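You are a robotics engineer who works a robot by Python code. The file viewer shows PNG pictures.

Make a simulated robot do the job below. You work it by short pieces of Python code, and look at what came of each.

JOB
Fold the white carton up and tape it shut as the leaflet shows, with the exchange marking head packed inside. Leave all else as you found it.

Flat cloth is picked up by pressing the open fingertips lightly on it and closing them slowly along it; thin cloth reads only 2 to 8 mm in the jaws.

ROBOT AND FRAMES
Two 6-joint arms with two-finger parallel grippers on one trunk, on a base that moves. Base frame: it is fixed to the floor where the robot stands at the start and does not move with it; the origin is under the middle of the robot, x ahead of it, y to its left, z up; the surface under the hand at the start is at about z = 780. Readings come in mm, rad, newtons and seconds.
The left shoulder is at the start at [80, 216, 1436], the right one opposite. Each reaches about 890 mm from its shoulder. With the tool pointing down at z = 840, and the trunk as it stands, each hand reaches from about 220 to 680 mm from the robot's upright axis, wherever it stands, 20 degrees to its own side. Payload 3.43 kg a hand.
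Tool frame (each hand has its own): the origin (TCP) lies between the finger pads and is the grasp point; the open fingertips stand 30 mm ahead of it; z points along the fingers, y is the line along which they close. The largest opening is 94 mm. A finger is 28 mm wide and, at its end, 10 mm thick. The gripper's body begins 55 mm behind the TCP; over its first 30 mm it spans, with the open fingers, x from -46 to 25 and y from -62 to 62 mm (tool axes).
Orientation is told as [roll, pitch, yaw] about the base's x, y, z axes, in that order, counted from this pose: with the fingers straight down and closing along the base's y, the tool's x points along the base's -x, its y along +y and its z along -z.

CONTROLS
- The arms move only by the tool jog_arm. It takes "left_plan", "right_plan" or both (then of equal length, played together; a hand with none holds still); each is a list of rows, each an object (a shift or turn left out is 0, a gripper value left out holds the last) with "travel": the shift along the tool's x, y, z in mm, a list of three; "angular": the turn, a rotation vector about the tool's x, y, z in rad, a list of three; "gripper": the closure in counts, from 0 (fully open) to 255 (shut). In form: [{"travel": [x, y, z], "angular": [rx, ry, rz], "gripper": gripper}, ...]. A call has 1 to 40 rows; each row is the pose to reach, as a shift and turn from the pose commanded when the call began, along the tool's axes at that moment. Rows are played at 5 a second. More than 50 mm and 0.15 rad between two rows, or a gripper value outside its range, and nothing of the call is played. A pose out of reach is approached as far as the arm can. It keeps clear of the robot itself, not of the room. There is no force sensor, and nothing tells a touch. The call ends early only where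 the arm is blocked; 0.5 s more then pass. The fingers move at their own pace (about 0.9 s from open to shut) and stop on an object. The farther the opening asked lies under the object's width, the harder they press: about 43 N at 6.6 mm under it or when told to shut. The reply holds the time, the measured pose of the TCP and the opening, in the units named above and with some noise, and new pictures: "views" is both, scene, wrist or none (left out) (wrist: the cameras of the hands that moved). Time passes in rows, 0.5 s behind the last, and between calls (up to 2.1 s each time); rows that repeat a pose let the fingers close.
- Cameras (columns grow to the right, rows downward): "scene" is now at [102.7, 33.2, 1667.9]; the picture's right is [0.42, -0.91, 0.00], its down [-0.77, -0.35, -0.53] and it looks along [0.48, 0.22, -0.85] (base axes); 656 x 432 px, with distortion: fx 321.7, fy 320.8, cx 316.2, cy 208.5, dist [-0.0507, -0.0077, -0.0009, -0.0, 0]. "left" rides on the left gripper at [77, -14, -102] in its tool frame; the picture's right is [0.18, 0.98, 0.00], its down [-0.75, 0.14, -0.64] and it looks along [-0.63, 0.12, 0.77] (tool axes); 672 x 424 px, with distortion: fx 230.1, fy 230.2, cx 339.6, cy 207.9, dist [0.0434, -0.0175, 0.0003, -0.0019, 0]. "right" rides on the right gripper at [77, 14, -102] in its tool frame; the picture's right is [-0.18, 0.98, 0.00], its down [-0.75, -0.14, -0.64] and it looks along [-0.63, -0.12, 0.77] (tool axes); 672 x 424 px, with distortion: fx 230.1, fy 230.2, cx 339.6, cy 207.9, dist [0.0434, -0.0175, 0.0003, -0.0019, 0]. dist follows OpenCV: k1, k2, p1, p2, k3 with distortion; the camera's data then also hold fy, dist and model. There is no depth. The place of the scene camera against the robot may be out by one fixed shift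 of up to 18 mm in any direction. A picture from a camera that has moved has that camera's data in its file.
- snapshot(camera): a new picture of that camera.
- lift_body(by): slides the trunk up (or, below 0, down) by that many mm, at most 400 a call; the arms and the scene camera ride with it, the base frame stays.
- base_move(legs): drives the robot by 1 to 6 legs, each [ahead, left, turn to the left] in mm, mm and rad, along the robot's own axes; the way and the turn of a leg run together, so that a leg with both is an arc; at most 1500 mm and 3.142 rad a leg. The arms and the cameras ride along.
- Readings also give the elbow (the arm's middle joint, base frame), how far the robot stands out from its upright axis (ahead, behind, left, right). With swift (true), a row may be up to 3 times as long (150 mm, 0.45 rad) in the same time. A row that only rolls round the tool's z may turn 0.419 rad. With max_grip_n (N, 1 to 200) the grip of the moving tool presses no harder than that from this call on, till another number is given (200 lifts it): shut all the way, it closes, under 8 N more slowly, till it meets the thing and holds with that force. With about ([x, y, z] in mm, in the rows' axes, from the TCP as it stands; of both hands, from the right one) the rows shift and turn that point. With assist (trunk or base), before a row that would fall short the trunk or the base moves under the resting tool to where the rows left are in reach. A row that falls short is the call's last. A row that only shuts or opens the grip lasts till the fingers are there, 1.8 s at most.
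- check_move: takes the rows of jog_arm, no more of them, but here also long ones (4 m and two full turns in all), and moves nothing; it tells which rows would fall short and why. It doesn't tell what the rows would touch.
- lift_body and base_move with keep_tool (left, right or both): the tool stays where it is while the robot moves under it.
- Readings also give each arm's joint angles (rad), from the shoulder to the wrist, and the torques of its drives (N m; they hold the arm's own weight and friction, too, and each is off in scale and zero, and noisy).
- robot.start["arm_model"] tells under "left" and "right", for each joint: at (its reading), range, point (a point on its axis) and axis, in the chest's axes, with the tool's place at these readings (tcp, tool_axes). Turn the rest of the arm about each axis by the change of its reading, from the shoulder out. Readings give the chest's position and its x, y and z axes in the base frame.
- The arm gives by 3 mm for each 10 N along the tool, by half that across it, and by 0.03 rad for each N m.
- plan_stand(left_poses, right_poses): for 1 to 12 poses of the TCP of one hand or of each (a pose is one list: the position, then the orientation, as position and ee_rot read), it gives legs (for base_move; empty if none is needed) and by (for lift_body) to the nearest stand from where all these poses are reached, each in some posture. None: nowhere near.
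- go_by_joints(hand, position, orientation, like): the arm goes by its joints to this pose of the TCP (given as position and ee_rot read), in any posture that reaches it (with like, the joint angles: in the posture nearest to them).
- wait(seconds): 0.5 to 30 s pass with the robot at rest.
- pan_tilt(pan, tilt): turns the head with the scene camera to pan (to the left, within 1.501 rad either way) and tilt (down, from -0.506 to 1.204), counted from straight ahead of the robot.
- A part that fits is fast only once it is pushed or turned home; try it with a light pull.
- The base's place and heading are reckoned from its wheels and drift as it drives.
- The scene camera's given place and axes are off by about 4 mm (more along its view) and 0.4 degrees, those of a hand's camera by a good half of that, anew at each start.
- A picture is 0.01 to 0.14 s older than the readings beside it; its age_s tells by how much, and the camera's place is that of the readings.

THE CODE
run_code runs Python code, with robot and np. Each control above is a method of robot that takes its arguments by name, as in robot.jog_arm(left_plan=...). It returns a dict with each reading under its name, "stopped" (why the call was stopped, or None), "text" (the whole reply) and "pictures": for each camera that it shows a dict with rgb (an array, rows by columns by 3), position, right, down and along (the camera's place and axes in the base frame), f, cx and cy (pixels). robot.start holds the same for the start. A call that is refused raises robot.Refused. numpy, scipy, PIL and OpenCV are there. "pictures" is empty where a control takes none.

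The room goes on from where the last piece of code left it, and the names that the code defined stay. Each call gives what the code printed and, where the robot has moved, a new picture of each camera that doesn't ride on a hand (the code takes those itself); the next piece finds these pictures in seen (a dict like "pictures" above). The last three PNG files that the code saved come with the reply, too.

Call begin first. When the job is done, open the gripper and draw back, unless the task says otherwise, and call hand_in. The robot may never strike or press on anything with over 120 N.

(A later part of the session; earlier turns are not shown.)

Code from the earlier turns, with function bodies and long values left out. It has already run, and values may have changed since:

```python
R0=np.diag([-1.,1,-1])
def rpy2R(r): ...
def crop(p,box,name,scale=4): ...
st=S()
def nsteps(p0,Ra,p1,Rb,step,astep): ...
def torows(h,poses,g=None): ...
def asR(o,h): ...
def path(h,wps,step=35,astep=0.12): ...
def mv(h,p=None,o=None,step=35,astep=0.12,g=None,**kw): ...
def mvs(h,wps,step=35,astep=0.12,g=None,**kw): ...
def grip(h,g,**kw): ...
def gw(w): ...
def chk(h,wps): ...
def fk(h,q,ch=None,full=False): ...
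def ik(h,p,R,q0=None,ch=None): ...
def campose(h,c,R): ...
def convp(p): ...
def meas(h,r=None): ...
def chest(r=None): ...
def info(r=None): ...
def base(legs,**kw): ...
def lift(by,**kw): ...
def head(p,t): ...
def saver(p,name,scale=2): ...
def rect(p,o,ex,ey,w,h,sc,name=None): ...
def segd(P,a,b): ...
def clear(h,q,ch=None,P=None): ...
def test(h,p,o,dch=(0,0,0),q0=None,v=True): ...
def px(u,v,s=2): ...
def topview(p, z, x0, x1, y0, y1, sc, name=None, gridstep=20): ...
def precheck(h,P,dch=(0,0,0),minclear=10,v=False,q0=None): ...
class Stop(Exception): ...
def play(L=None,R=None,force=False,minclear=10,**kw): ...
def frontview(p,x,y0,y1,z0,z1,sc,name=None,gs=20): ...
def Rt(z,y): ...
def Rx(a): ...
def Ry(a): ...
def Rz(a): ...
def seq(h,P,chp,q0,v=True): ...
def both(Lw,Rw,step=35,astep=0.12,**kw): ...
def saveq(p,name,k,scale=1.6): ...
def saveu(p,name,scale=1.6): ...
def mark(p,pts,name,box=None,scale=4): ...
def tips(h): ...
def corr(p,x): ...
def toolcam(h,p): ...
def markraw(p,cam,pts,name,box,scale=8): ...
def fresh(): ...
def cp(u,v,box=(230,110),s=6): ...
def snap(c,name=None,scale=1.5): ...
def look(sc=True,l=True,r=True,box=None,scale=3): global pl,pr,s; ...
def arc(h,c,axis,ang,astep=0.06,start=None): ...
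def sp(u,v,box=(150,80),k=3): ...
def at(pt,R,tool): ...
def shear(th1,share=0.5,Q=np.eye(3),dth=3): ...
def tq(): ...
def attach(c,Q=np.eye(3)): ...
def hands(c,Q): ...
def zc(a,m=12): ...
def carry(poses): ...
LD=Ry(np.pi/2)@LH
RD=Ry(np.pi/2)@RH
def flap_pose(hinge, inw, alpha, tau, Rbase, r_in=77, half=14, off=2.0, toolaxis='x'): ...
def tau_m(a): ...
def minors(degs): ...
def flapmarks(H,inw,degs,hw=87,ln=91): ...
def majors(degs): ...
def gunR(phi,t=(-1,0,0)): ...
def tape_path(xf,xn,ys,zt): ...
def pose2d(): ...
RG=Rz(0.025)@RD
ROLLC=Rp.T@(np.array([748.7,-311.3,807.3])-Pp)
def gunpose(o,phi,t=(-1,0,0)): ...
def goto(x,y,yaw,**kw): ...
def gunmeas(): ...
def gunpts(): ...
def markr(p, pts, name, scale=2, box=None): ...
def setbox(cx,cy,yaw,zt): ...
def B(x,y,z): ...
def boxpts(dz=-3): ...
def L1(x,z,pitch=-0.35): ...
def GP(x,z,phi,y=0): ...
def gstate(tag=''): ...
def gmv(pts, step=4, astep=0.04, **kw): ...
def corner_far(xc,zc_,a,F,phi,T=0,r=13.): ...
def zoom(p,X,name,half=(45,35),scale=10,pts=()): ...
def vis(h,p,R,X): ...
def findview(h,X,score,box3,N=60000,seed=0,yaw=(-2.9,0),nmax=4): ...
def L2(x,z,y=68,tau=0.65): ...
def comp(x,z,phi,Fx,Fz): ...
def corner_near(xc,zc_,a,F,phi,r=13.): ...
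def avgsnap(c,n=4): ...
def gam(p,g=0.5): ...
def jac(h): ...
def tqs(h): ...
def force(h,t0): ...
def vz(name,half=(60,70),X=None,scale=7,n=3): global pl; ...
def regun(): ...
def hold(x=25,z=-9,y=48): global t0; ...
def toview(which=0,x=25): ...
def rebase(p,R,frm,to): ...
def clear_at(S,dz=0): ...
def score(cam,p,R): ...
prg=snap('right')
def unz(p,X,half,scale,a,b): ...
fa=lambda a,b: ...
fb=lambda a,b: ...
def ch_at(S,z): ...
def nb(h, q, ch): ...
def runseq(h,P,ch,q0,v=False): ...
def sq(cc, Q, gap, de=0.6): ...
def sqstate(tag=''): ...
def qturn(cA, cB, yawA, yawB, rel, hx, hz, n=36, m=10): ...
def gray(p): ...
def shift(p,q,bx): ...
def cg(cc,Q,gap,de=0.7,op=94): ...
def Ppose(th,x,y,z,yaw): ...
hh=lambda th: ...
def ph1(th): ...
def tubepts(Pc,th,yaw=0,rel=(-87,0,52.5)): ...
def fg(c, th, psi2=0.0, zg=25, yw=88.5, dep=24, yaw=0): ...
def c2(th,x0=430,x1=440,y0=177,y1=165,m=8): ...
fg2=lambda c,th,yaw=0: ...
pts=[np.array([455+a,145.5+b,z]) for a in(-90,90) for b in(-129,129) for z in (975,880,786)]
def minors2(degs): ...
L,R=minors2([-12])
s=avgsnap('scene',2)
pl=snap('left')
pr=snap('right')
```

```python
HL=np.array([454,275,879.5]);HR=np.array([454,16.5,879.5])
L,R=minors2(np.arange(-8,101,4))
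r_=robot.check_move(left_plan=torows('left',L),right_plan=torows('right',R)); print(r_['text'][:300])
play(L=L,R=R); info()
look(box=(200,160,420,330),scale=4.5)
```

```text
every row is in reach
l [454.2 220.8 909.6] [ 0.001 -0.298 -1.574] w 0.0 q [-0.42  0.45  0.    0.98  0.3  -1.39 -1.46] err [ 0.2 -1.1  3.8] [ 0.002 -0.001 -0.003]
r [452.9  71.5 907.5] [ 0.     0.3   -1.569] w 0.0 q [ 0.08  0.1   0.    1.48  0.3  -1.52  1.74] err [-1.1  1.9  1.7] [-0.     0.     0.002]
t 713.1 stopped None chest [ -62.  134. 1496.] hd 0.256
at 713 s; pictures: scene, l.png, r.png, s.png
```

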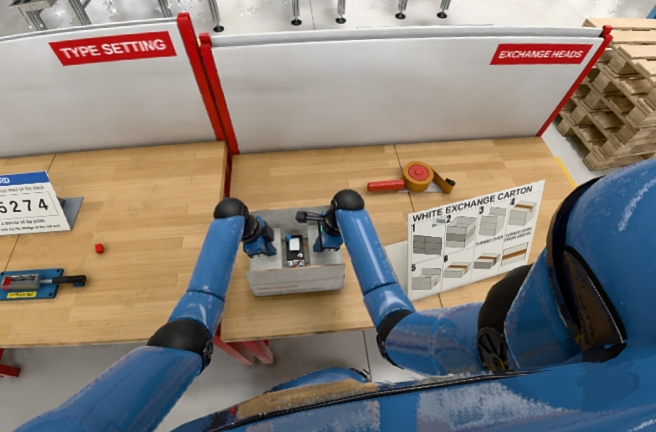

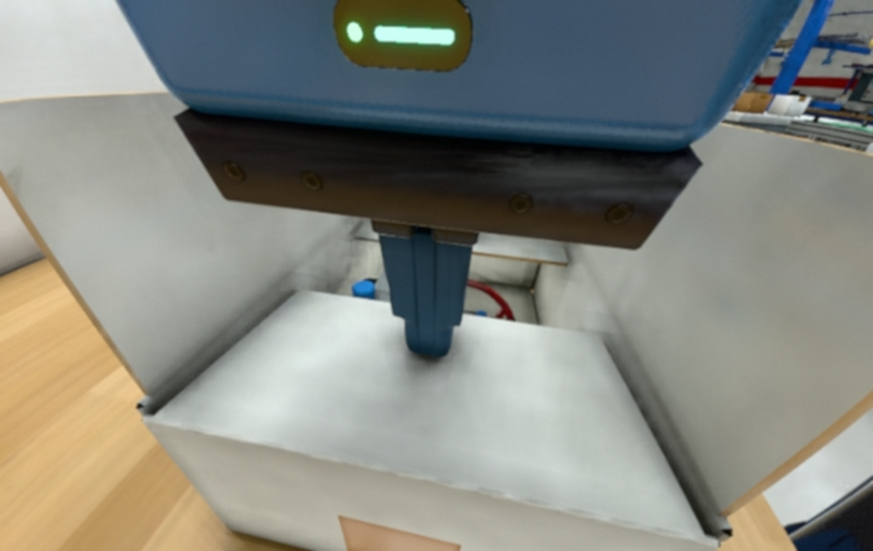

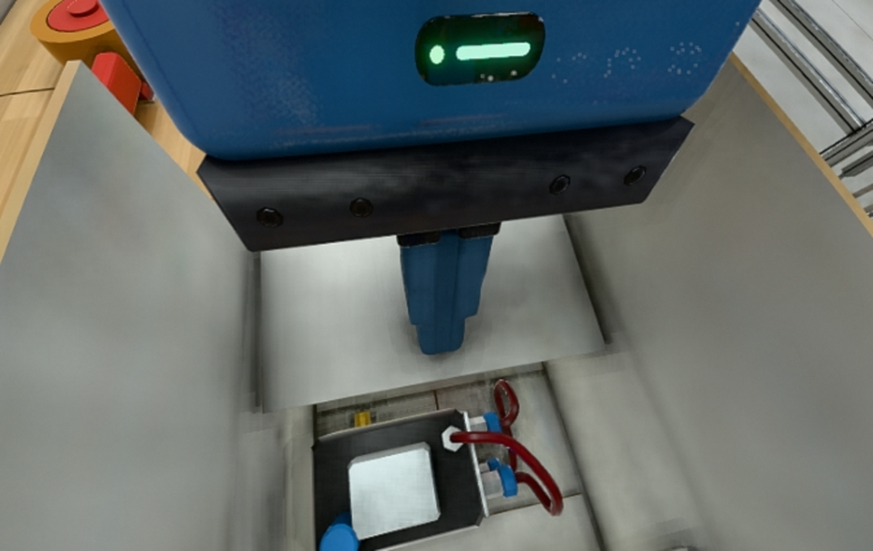

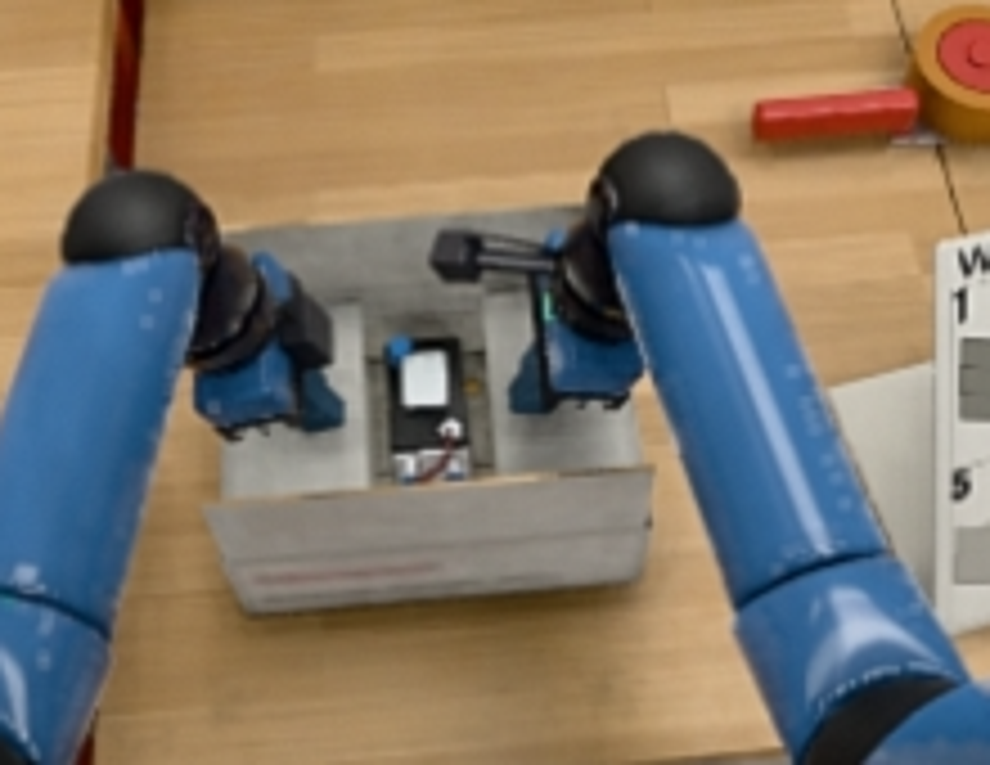

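```python
L,R=minors2([104,108,112,116,120,124,128,131,134]); play(L=L,R=R); info()
pr=snap('right'); saveu(pr,'r0.png',1.3)
L,R=minors2(np.arange(128,59,-6)); play(L=L,R=R); fresh(); info()
pl=snap('left'); s=snap('scene')
markr(pl,flapmarks(HL,(0,-1,0),[60,70,80,90,100]),'l.png',1.8)
crop(s,(200,160,420,330),'s.png',4.5)
```

```text
l [454.6 230.3 883.8] [ 0.001 -0.264 -1.571] w 0.0 q [-0.41  0.48  0.    0.86  0.27 -1.3  -1.48] err [ 0.6 -2.2  4.3] [-0.007 -0.001  0.   ]
r [453.3  59.4 881.5] [ 0.003  0.262 -1.573] w 0.0 q [ 0.09  0.1   0.    1.4   0.26 -1.46  1.71] err [-0.7  0.3  2. ] [ 0.004 -0.003 -0.003]
t 715.2 stopped None chest [ -62.  134. 1496.] hd 0.256
l [451.2 229.8 944.9] [ 0.066 -0.302 -1.575] w 0.0 q [-0.4   0.36  0.    1.22  0.29 -1.48 -1.43] err [-0.7 -0.4  3. ] [-0.002  0.004 -0.005]
r [452.3  60.  941.7] [ 0.07   0.297 -1.568] w 0.0 q [ 0.1   0.04  0.    1.65  0.28 -1.57  1.75] err [ 0.4 -1.4 -0.2] [-0.003 -0.     0.003]
t 718.6 stopped None chest [ -62.  134. 1496.] hd 0.256
at 719 s; pictures: scene, r0.png, l.png, s.png
```

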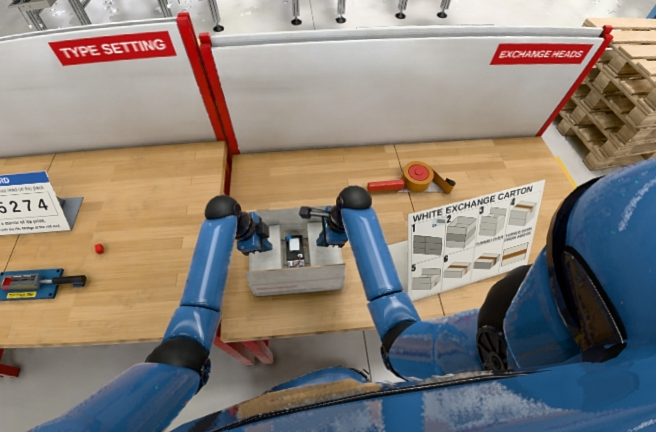

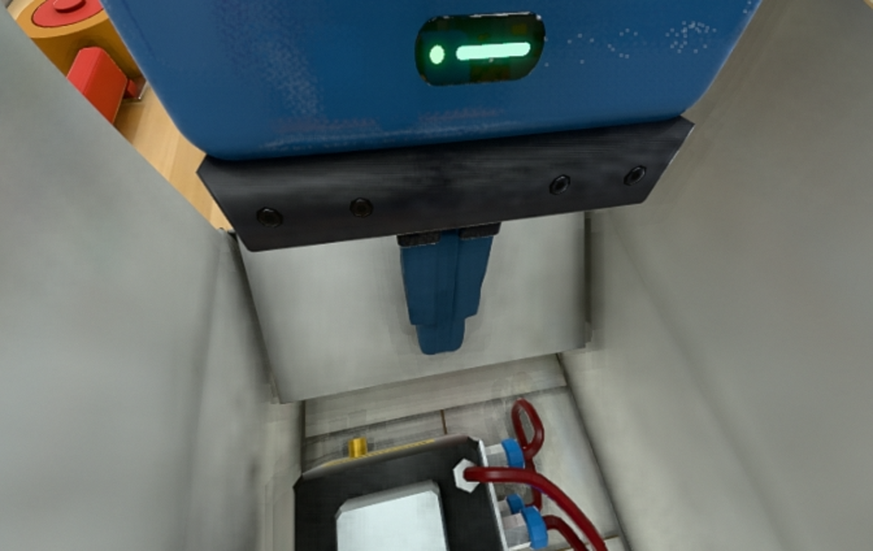

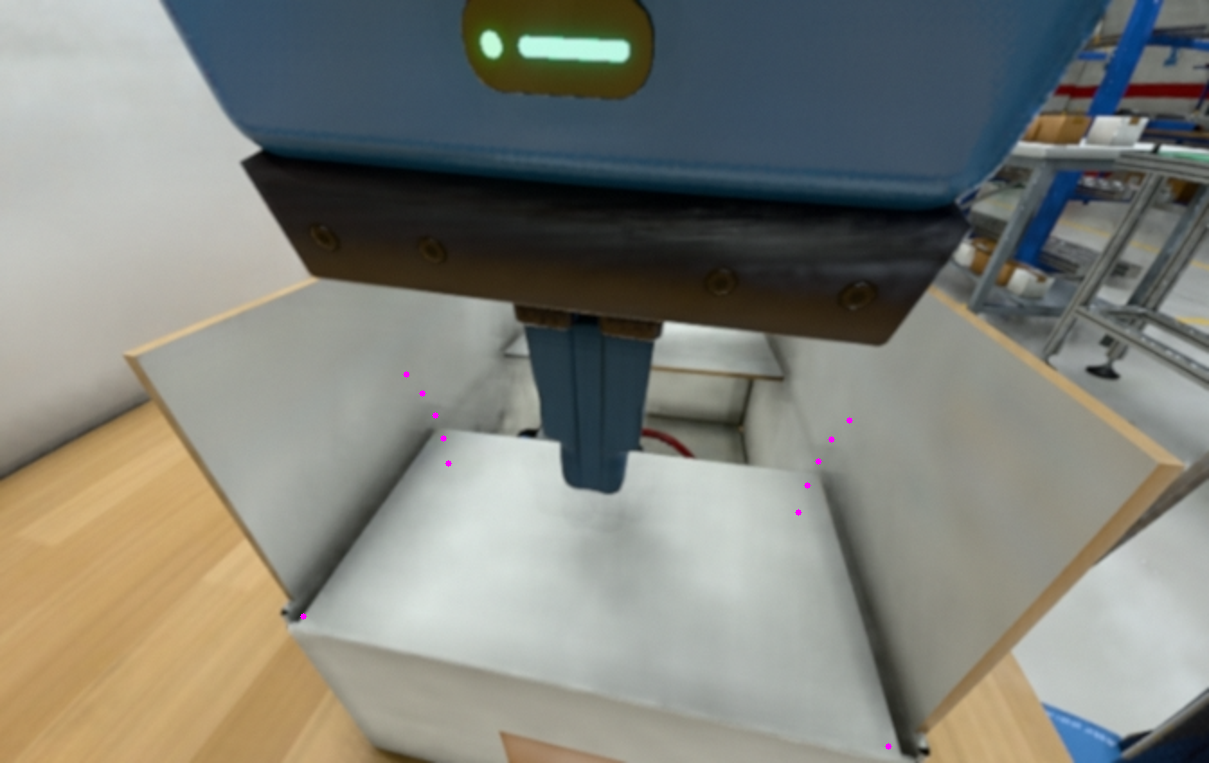

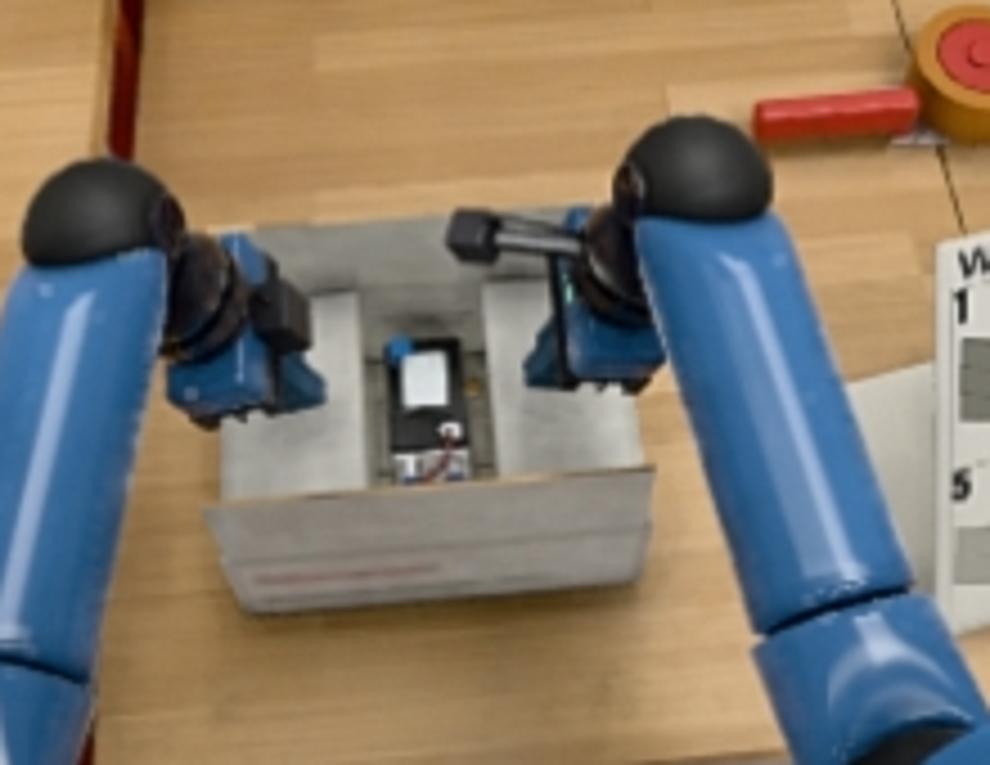

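```python
both([((452,250,1040),Ry(-0.2)@Rx(-0.3)@LD),((440,250,1090),Ry(-0.35)@LD)],[((452,45,1040),Ry(-0.2)@Rx(0.3)@LD),((480,0,1110),Ry(-0.4)@Rx(0.2)@LD)],step=20)
for (cx,cy),S,cz in [((470,240),(-50,110,0.452),1354),((470,240),(-50,140,0.452),1354),((470,240),(-50,140,0.452),1400)]:
    setbox(cx,cy,0,885)
    P=[GP(*g) for g in [(160,60,-7),(150,-58,-10),(144,0,-7),(60,10,0),(-40,10,5),(-131,10,18),(-144,0,53),(-144,-58,53),(-146,-58,35)]]
    print(S,cz,runseq('right',P,ch_at(S,cz),[0.3,0.37,0,1.68,1.54,-1.5,-1.09],v=(S[1]==140 and cz==1400)))
    print(runseq('left',[L1(40,-3),L2(25,-9,y=48)],ch_at(S,cz),[0,0.5,0,1.2,0,-1.5,0]))
```

```text
(-50, 110, 0.452) 1354 {'e': 0.0, 'm': 0.24, 'leaf': 80.0, 'nb': 157.0, 'j': 0.99, 'q4': 0.65}
{'e': 0.0, 'm': 0.31, 'leaf': 321.0, 'nb': 78.0, 'j': 1.84, 'q4': 0.95}
(-50, 140, 0.452) 1354 {'e': 0.0, 'm': 0.23, 'leaf': 93.0, 'nb': 157.0, 'j': 1.01, 'q4': 0.68}
{'e': 0.0, 'm': 0.34, 'leaf': 321.0, 'nb': 78.0, 'j': 1.84, 'q4': 0.97}
r [ 683.  217. 1126.] [ 0.4   0.65  0.    1.02  1.57 -1.52 -1.36] 0.0 [ 364.   -5. 1134.] 113 (284, 245)
r [ 683.  217. 1005.] [ 0.4   0.86  0.    0.22  1.6  -1.51 -1.89] 5.0 [ 415.   -2. 1192.] 124 (186, 127)
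r [ 667.  217. 1066.] [ 0.39  0.61  0.    0.9   1.57 -1.51 -1.51] 0.0 [ 353.   -6. 1124.] 102 (232, 185)
r [ 561.  217. 1082.] [ 0.38  0.25  0.    1.5   1.56 -1.5  -1.38] 0.0 [ 242.  -10. 1059.] 97 (246, 202)
r [ 444.  217. 1084.] [ 0.36 -0.06  0.    1.9   1.55 -1.48 -1.39] 0.0 [ 129.  -18. 1036.] 97 (247, 200)
r [ 311.  217. 1082.] [ 0.29 -0.44  0.    2.21  1.54 -1.41 -1.69] 0.0 [  -4.  -39. 1057.] 147 (244, 193)
r [ 195.  217. 1022.] [ 0.07 -0.76  0.    2.16  1.64 -1.2  -2.68] 0.0 [ -90. -101. 1111.] 207 (196, 146)
r [195. 217. 964.] [ 0.07 -0.7   0.    1.95  1.7  -1.21 -2.84] 0.0 [ -74.  -95. 1099.] 190 (157, 88)
r [242. 217. 997.] [ 0.21 -0.61  0.    2.03  1.61 -1.33 -2.34] 0.0 [ -57.  -63. 1082.] 169 (177, 110)
(-50, 140, 0.452) 1400 {'e': 8.3, 'm': 0.16, 'leaf': 97.0, 'nb': 157.0, 'j': 0.99, 'q4': 0.22}
{'e': 0.0, 'm': 0.47, 'leaf': 321.0, 'nb': 78.0, 'j': 1.96, 'q4': 0.78}
at 721 s; pictures: scene
```

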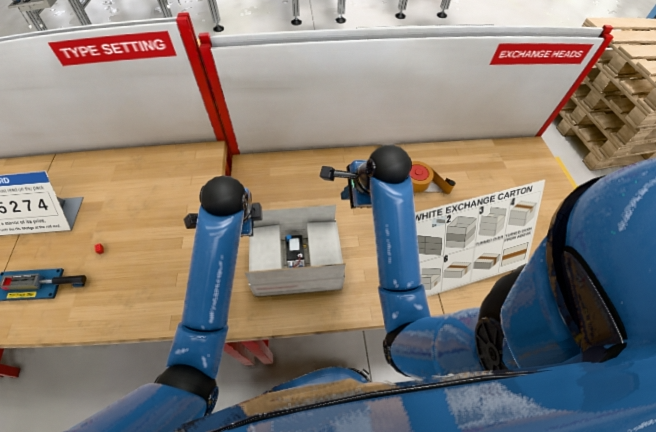

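```python
setbox(454,145.7,np.pi/2,885)
both([((380,150,1060),Ry(-0.25)@LD),((364,146,1020),Ry(-0.05)@LD)],[((500,-60,1140),Ry(-0.45)@R0),((500,-70,1140),Ry(-0.45)@R0)],step=20,gl=gw(40))
pl=avgsnap('left',2); markr(pl,[np.array([x,y,975]) for x in (364,) for y in (20,80,146,210,272)],'l.png',1.6)
c0=np.array([454,145.7,0.]); rel=np.array([-90.3,0,983.])
P=[(c0+np.array([16,89,0])*t+Rz(t*np.pi/2)@rel,Rz(t*np.pi/2)@LD) for t in np.linspace(0,1,41)]
print(precheck('left',P,v=True)); print(robot.check_move(left_plan=torows('left',P[::2]))['text'][:300])
```

```text
left ok True margin 0.23 leaflet 209 max joint step 0.14 qend [-0.66  0.6   0.    0.99  0.   -1.59  0.4 ]
True
every row is in reach
at 725 s; pictures: scene, l.png
```

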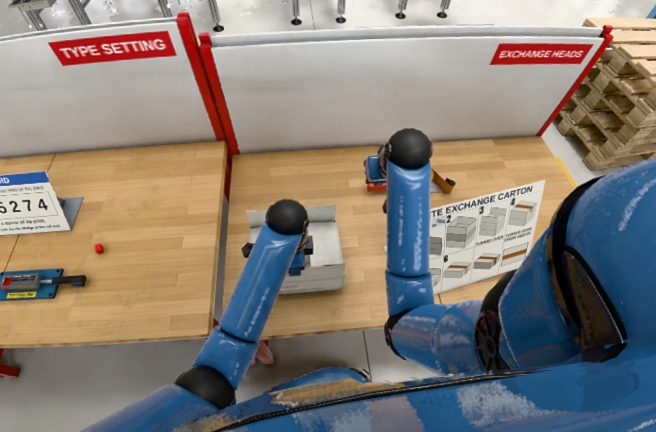

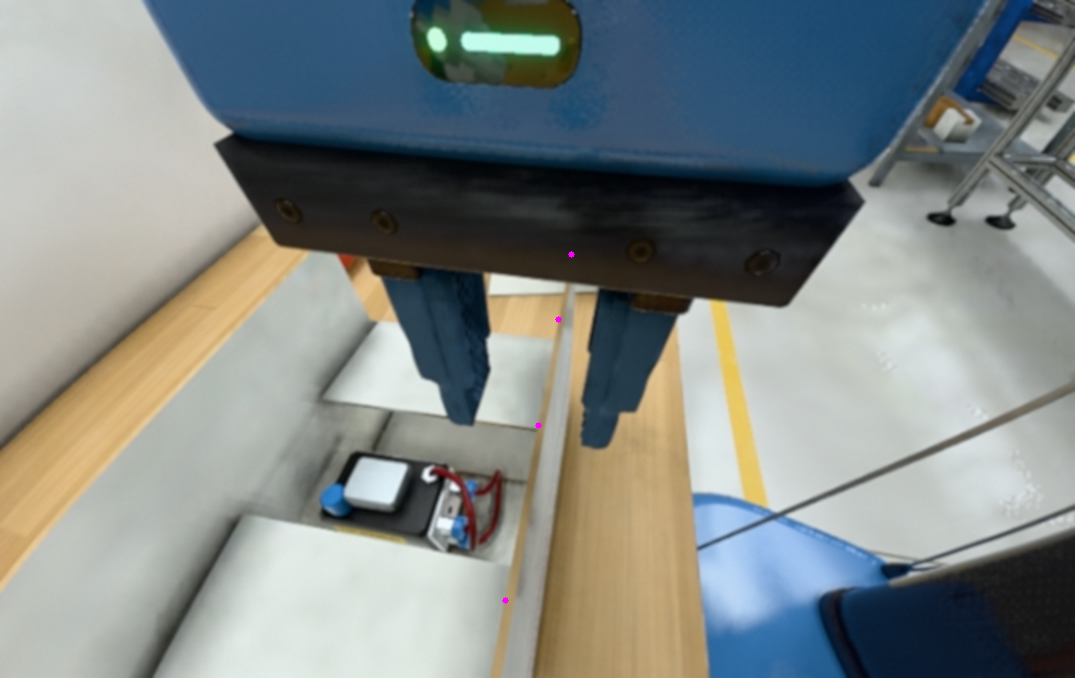

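```python
rel=np.array([-91,0,983.]); P=[(c0+np.array([16,89,0])*t+Rz(t*np.pi/2)@rel,Rz(t*np.pi/2)@LD) for t in np.linspace(0,1,41)]
mv('left',*P[0],step=10); grip('left',255); fresh(); print(st.last['left_width'])
play(L=P[1:21]); s=snap('scene'); crop(s,(180,150,420,330),'s0.png',4); info()
play(L=P[21:]); fresh(); info()
grip('left',gw(40)); p=st.cmd['left'][0]
mvs('left',[(p+[0,0,35],Ry(-0.08)@R0),(p+[0,0,100],Ry(-0.35)@R0)],step=12)
pl=snap('left'); saveu(pl,'l.png',1.4)
mv('left',(460,410,1090),Ry(-0.35)@Rx(-0.35)@LD,step=25)
s=avgsnap('scene',2); topview(s,885,300,640,100,380,3,'t.png')
```

```text
2.2
l [397.5 126.5 983.9] [ 0.001 -0.001 -0.793] w 2.2 q [-0.75  0.4   0.    1.33  0.   -1.72 -0.3 ] err [-0.2  0.6  0.9] [-0.    -0.001 -0.008]
r [ 499.7  -69.9 1139.4] [ 0.003 -0.445 -0.005] w 0.0 q [ 0.3   0.12  0.    2.18  0.02 -1.86 -0.03] err [-0.3  0.1 -0.6] [ 0.003  0.005 -0.004]
t 732.0 stopped None chest [ -60.  133. 1496.] hd 0.256
l [469.6 142.7 984.2] [-0.002 -0.001 -0.007] w 2.2 q [-0.66  0.6   0.    1.    0.   -1.6   0.4 ] err [-0.4 -1.   1.2] [-0.002 -0.001 -0.007]
r [ 499.7  -69.9 1139.4] [ 0.003 -0.445 -0.005] w 0.0 q [ 0.3   0.12  0.    2.18  0.02 -1.86 -0.03] err [-0.3  0.1 -0.6] [ 0.003  0.005 -0.004]
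t 736.9 stopped None chest [ -60.  133. 1496.] hd 0.256
at 743 s; pictures: scene, s0.png, l.png, t.png
```

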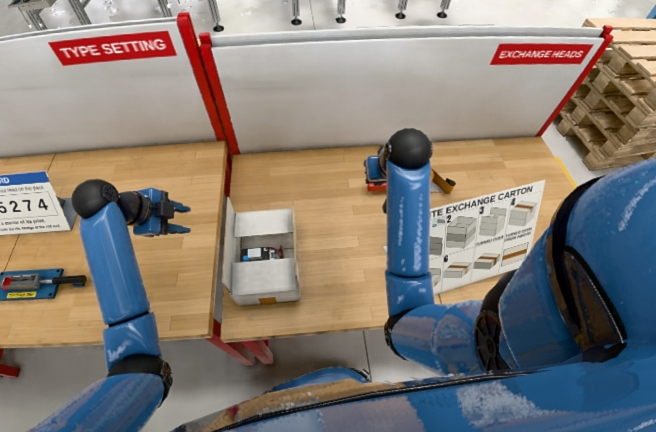

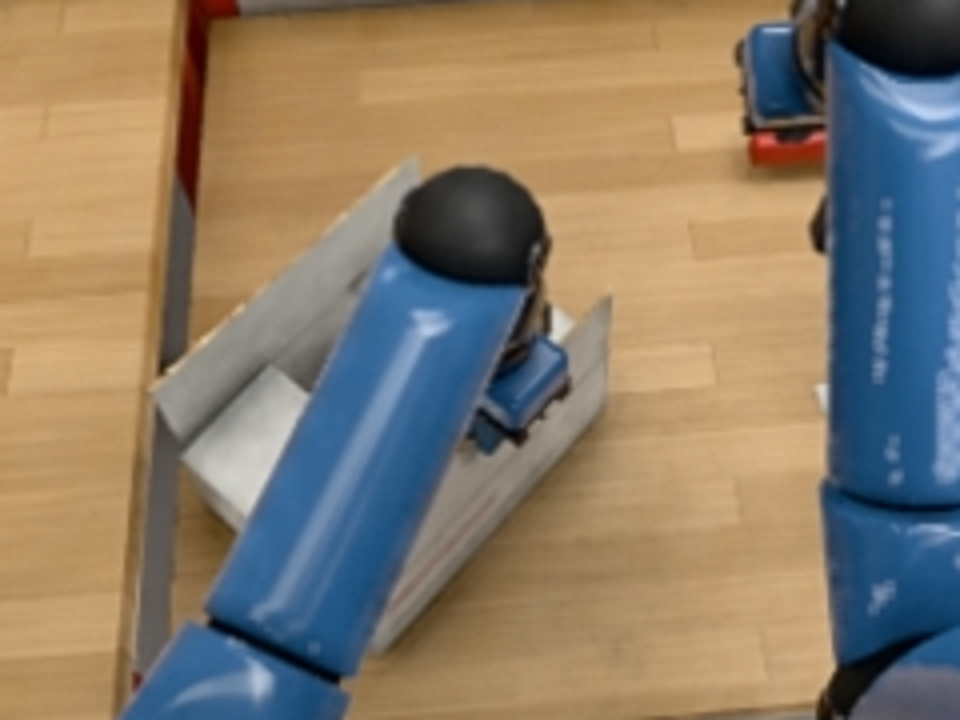

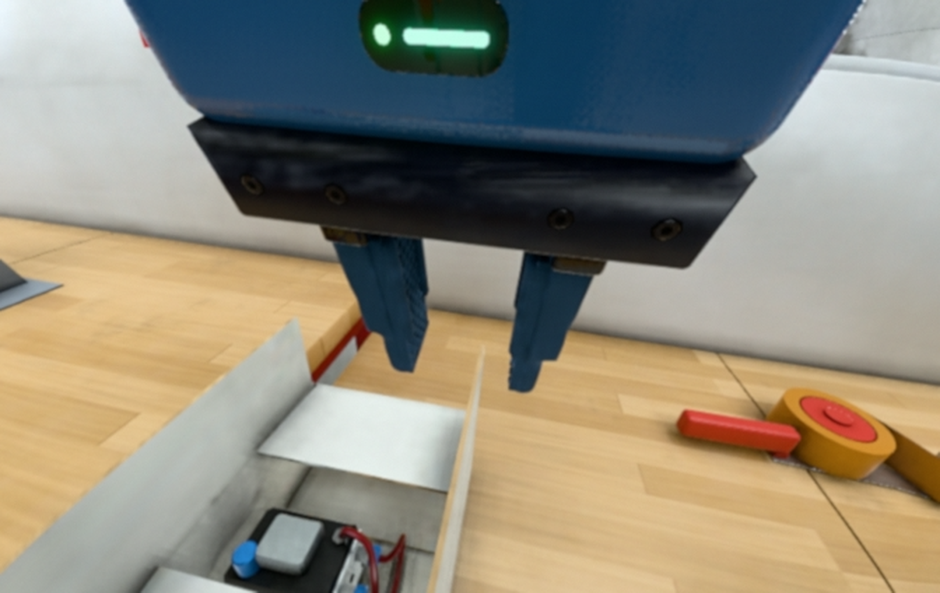

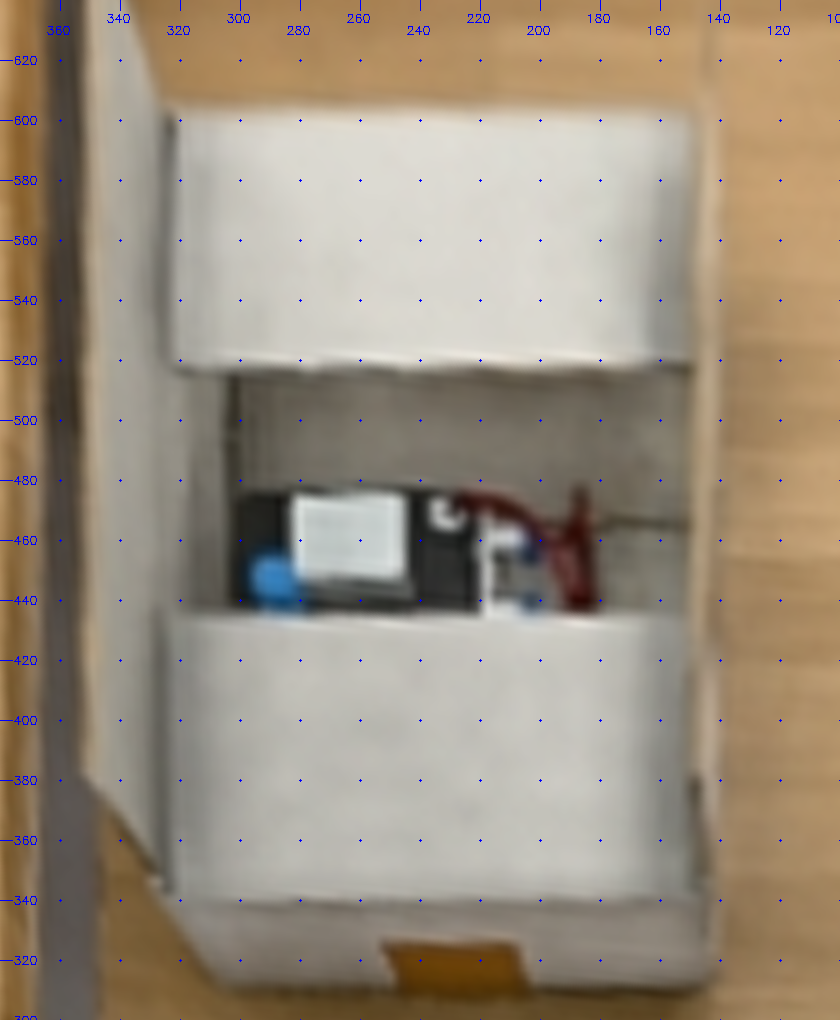

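```python
HL=np.array([470,326.5,883.5]);HR=np.array([470,144.3,883.5])
L,R=majors([-12])
both([(L[0][0]+[0,0,60],L[0][1]),(L[0][0]+[0,0,40],L[0][1]),L[0]],[((480,50,1110),Ry(-0.35)@Rx(0.3)@RD),(R[0][0]+[0,0,40],R[0][1]),R[0]],step=18,gl=255,gr=255); info()
L,R=majors(np.arange(-8,61,4)); play(L=L,R=R); info()
s=snap('scene'); crop(s,(180,160,380,330),'s0.png',4.5)
L,R=majors(np.arange(63,91,3)); play(L=L,R=R); fresh(); info()
look(box=(180,160,380,330),scale=4.5,l=False)
```

```text
l [464.5 369.6 982.5] [ 0.199 -0.404 -1.576] w 0.3 q [-0.07  0.32  0.    1.37  0.43 -1.56 -1.69] err [0.4 0.6 1.5] [-0.004  0.001 -0.006]
r [462.7 102.1 981.7] [-0.203 -0.397  1.577] w 0.0 q [ 0.03  0.01  0.    1.77  0.34 -1.49 -1.29] err [-1.3  0.4  0.7] [-0.003 -0.003  0.005]
t 748.2 stopped None chest [ -60.  134. 1497.] hd 0.256
l [465.8 289.1 945.8] [ 0.137 -0.544 -1.571] w 0.3 q [-0.19  0.36  0.    1.17  0.55 -1.44 -1.65] err [-0.1  1.3  2.9] [ 0.006  0.    -0.   ]
r [464.5 181.4 945.3] [-0.138 -0.551  1.572] w 0.0 q [-0.09  0.09  0.    1.52  0.48 -1.31 -1.24] err [-1.4 -1.6  2.4] [ 0.001 -0.     0.001]
t 752.1 stopped None chest [ -62.  134. 1496.] hd 0.256
l [466.7 278.8 922.8] [ 0.104 -0.552 -1.57 ] w 0.3 q [-0.2   0.4   0.    1.03  0.56 -1.38 -1.69] err [-0.3 -1.3  4.5] [-0.002 -0.003  0.003]
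r [467.9 190.9 922.4] [-0.105 -0.546  1.571] w 0.0 q [-0.1   0.13  0.    1.41  0.49 -1.26 -1.27] err [0.9 0.3 4.1] [-0.004 -0.004 -0.002]
t 755.0 stopped None chest [ -63.  133. 1496.] hd 0.256
at 755 s; pictures: scene, s0.png, r.png, s.png
```

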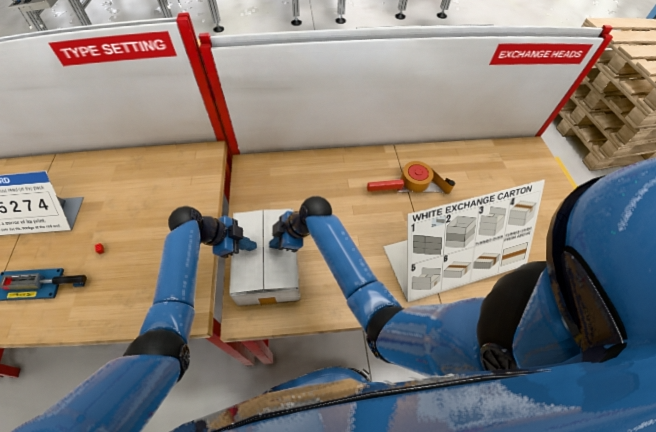

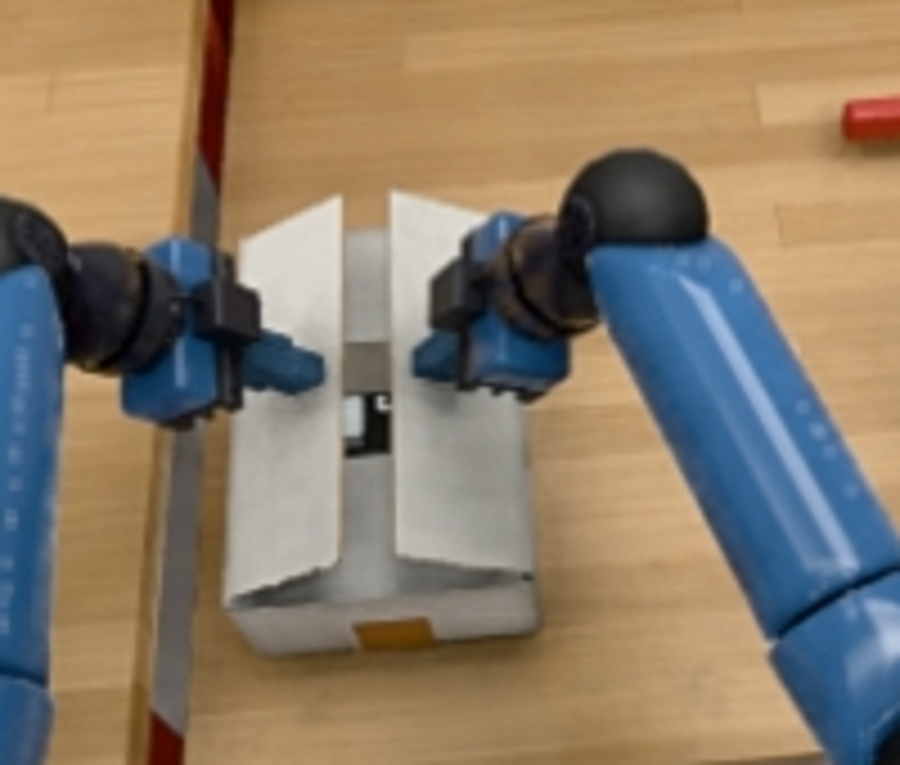

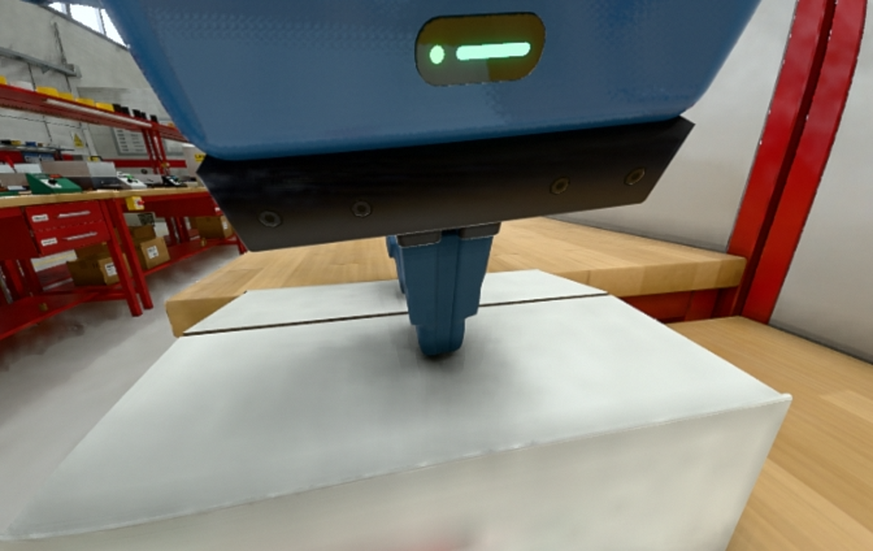

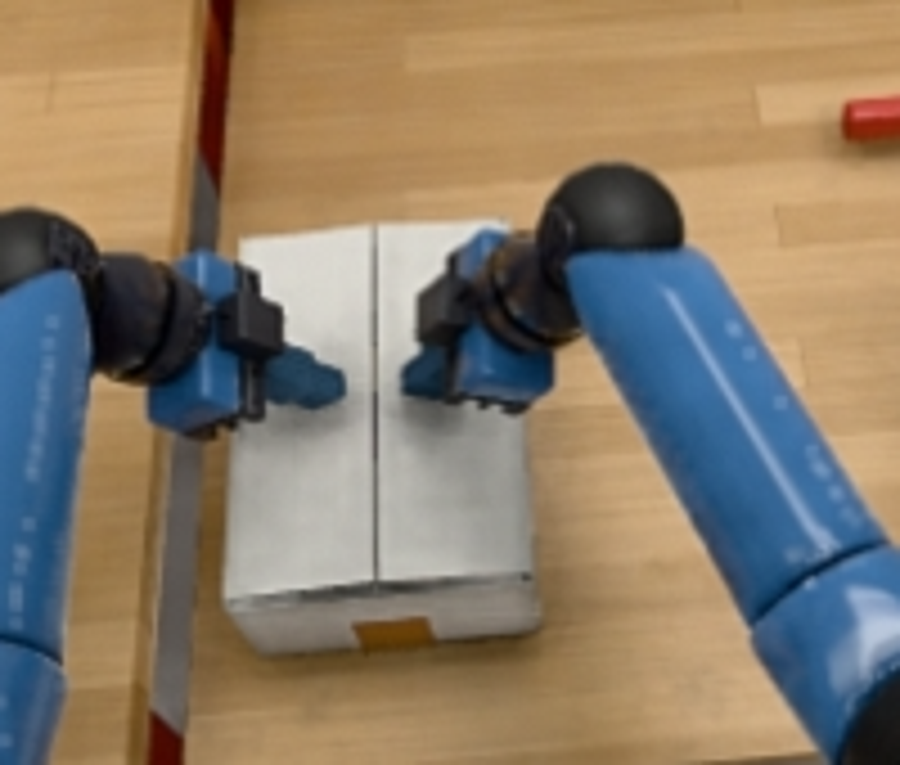

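```python
tl0,tr0=tqs('left'),tqs('right')
for a_ in (93,96,98):
    L,R=majors([a_]); play(L=L,R=R); sqstate(a_)
    print('  tips z',[round((meas(h)[0]+meas(h)[1]@np.array([14,0,30]))[2],1) for h in('left','right')])
s=avgsnap('scene',2); topview(s,885,300,640,100,380,3,'t.png'); pr=snap('right'); saveu(pr,'r.png',1.3)
L,R=majors(np.arange(92,30,-5)); play(L=L,R=R)
both([((450,400,1080),Ry(-0.35)@Rx(-0.35)@LD)],[((480,90,1080),Ry(-0.3)@Rx(0.35)@RD)],step=20); fresh()
s=snap('scene'); crop(s,(180,160,380,330),'s.png',4.5)
```

```text
93 eL [-0.2 -0.5  4.8] eR [-1.4  0.5  3.9] FL [ 0.4  0.  -0.3] FR [ 0.7 -0.8 -0. ]
  tips z [np.float64(887.7), np.float64(886.7)]
96 eL [-0.2  0.3  4.6] eR [-0.8  0.7  4.4] FL [-0.4  0.5  0.7] FR [ 0.7 -1.1 -2.9]
  tips z [np.float64(884.9), np.float64(884.6)]
98 eL [-0.2  0.3  6. ] eR [-0.8  0.9  6. ] FL [-0.9  2.  -1.1] FR [ 1.2 -2.8 -4.8]
  tips z [np.float64(884.6), np.float64(884.5)]
at 763 s; pictures: scene, t.png, r.png, s.png
```

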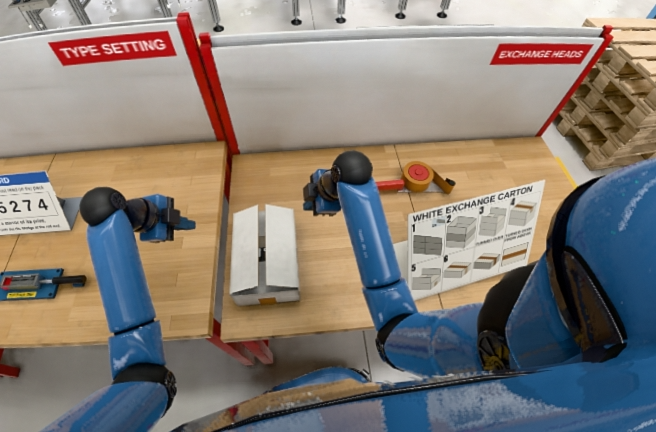

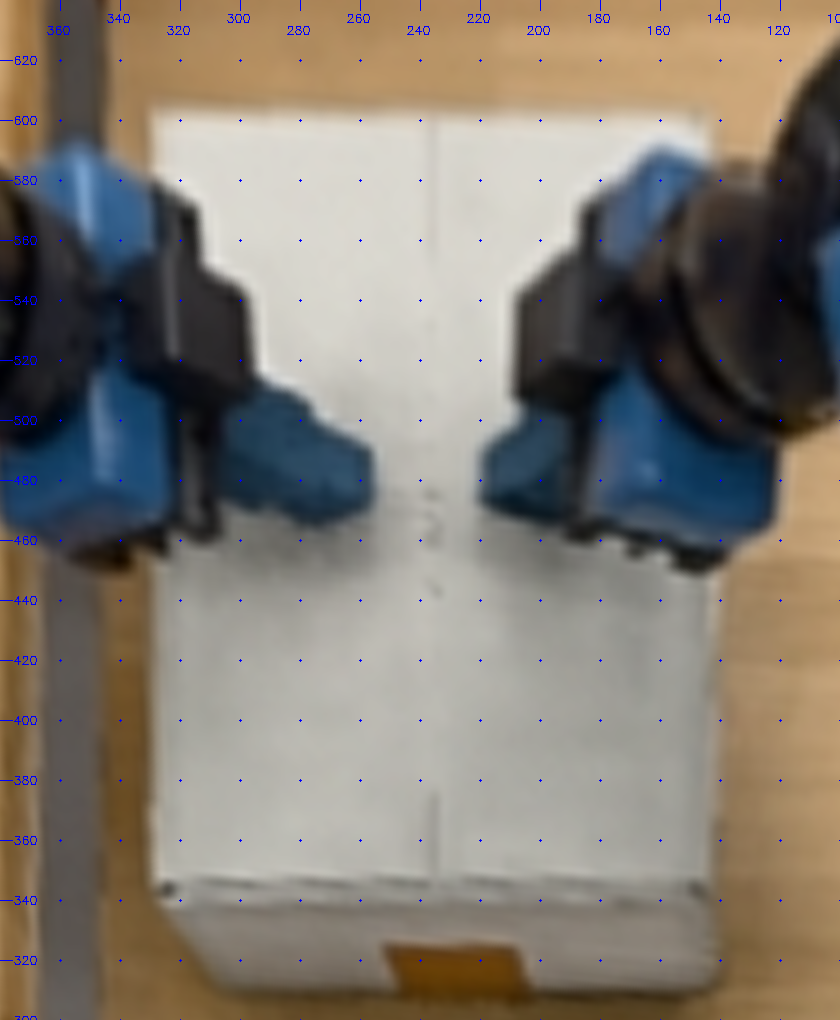

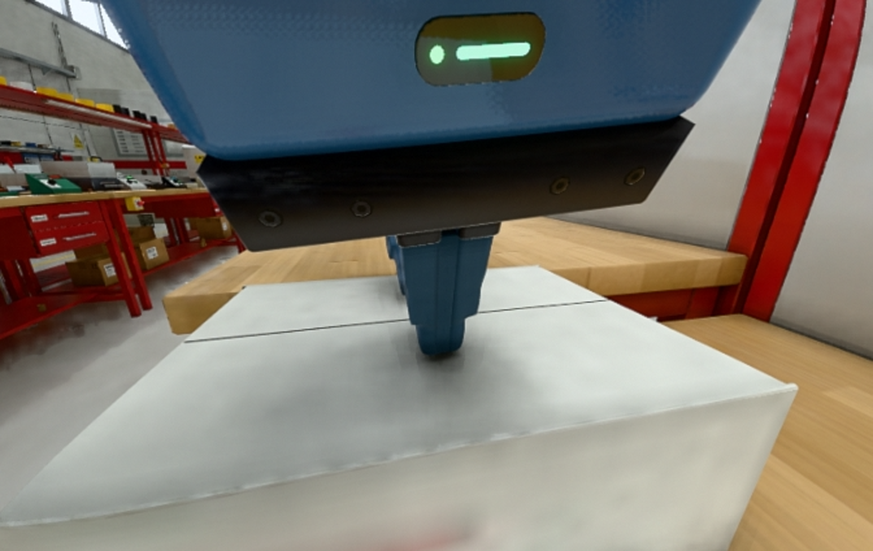

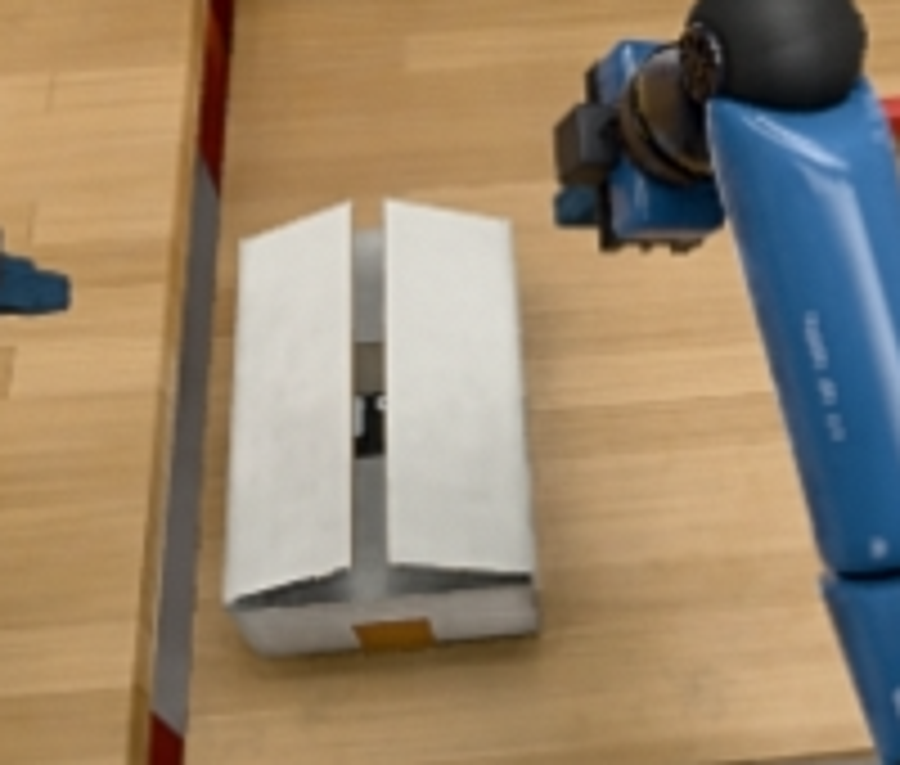

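```python
mv('right',(570,120,1150),Rz(-0.1)@Ry(-0.45)@RD,step=25,g=gw(45))
G=(29,-47.7,0.383)
clear_at(G); clear_at((G[0],G[1],pose2d()[2]))
x0,y0,h0=pose2d(); base([[0,0,float(G[2]-h0)]]); goto(*G); head(-0.2,1.0)
mvs('right',[((720,-150,1140),Ry(-.42)@RD),((716,-225,1002),RG)],step=25)
lift(1457-chest()[0][2])
mv('right',(716,-225,960),RG)
pr=avgsnap('right',2)
Pp0,Rp0=st.gpick[0]
gp=[Pp0+Rp0@(ROLLC+np.array([53*np.cos(a),53*np.sin(a),-24])) for a in np.linspace(0,6.28,18)]+[Pp0+Rp0@np.array([x,y,0.]) for x in (-105,-50,0,20) for y in(-11,11)]
markr(pr,gp,'r.png',1.6); markr(prg,gp,'r0.png',1.6)
```

```text
left {'up': 431, 'fore': 431, 'hand': 389, 'cam': 504, 'fing': 370} [ 503.  283. 1081.]
right {'up': 110, 'fore': 119, 'hand': 225, 'cam': 223, 'fing': 230} [ 655.   20. 1151.]
left {'up': 397, 'fore': 390, 'hand': 336, 'cam': 451, 'fing': 315} [ 541.  220. 1081.]
right {'up': 118, 'fore': 123, 'hand': 192, 'cam': 204, 'fing': 195} [ 659.  -60. 1151.]
l [ 411.9  465.  1080.5] [ 0.37  -0.329 -1.572] w 0.3 q [-0.    0.28  0.    1.74  0.43 -1.75 -1.75] err [0. 0. 0.] [0. 0. 0.]
r [ 565.4  203.8 1151.1] [-0.452  0.004  1.595] w 44.6 q [-0.17  0.39  0.    1.82 -0.23 -1.81 -1.15] err [0. 0. 0.] [0. 0. 0.]
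t 765.9 stopped None chest [ -62.  138. 1497.] hd 0.378
l [ 507.2  280.3 1080.1] [ 0.366 -0.325 -1.573] w 0.3 q [-0.    0.28  0.    1.74  0.43 -1.75 -1.75] err [0. 0. 0.] [0. 0. 0.]
r [ 656.2   18.6 1149.4] [-0.452 -0.003  1.595] w 44.6 q [-0.17  0.39  0.    1.82 -0.23 -1.81 -1.15] err [0. 0. 0.] [0. 0. 0.]
t 768.1 stopped None chest [  30.  -47. 1495.] hd 0.379
(np.float64(26.922705850187242), np.float64(-45.95277912927893), 0.379)
l [ 503.4  284.1 1042.5] [ 0.369 -0.327 -1.573] w 0.3 q [-0.    0.28  0.    1.74  0.43 -1.75 -1.75] err [0. 0. 0.] [0. 0. 0.]
r [ 713.9 -224.9  965.3] [-0.001  0.001  1.593] w 44.6 q [ 0.39  0.52  0.    1.19  0.   -1.71 -1.61] err [0. 0. 0.] [0. 0. 0.]
t 773.8 stopped None chest [  27.  -45. 1459.] hd 0.379
at 774 s; pictures: scene, r.png, r0.png
```

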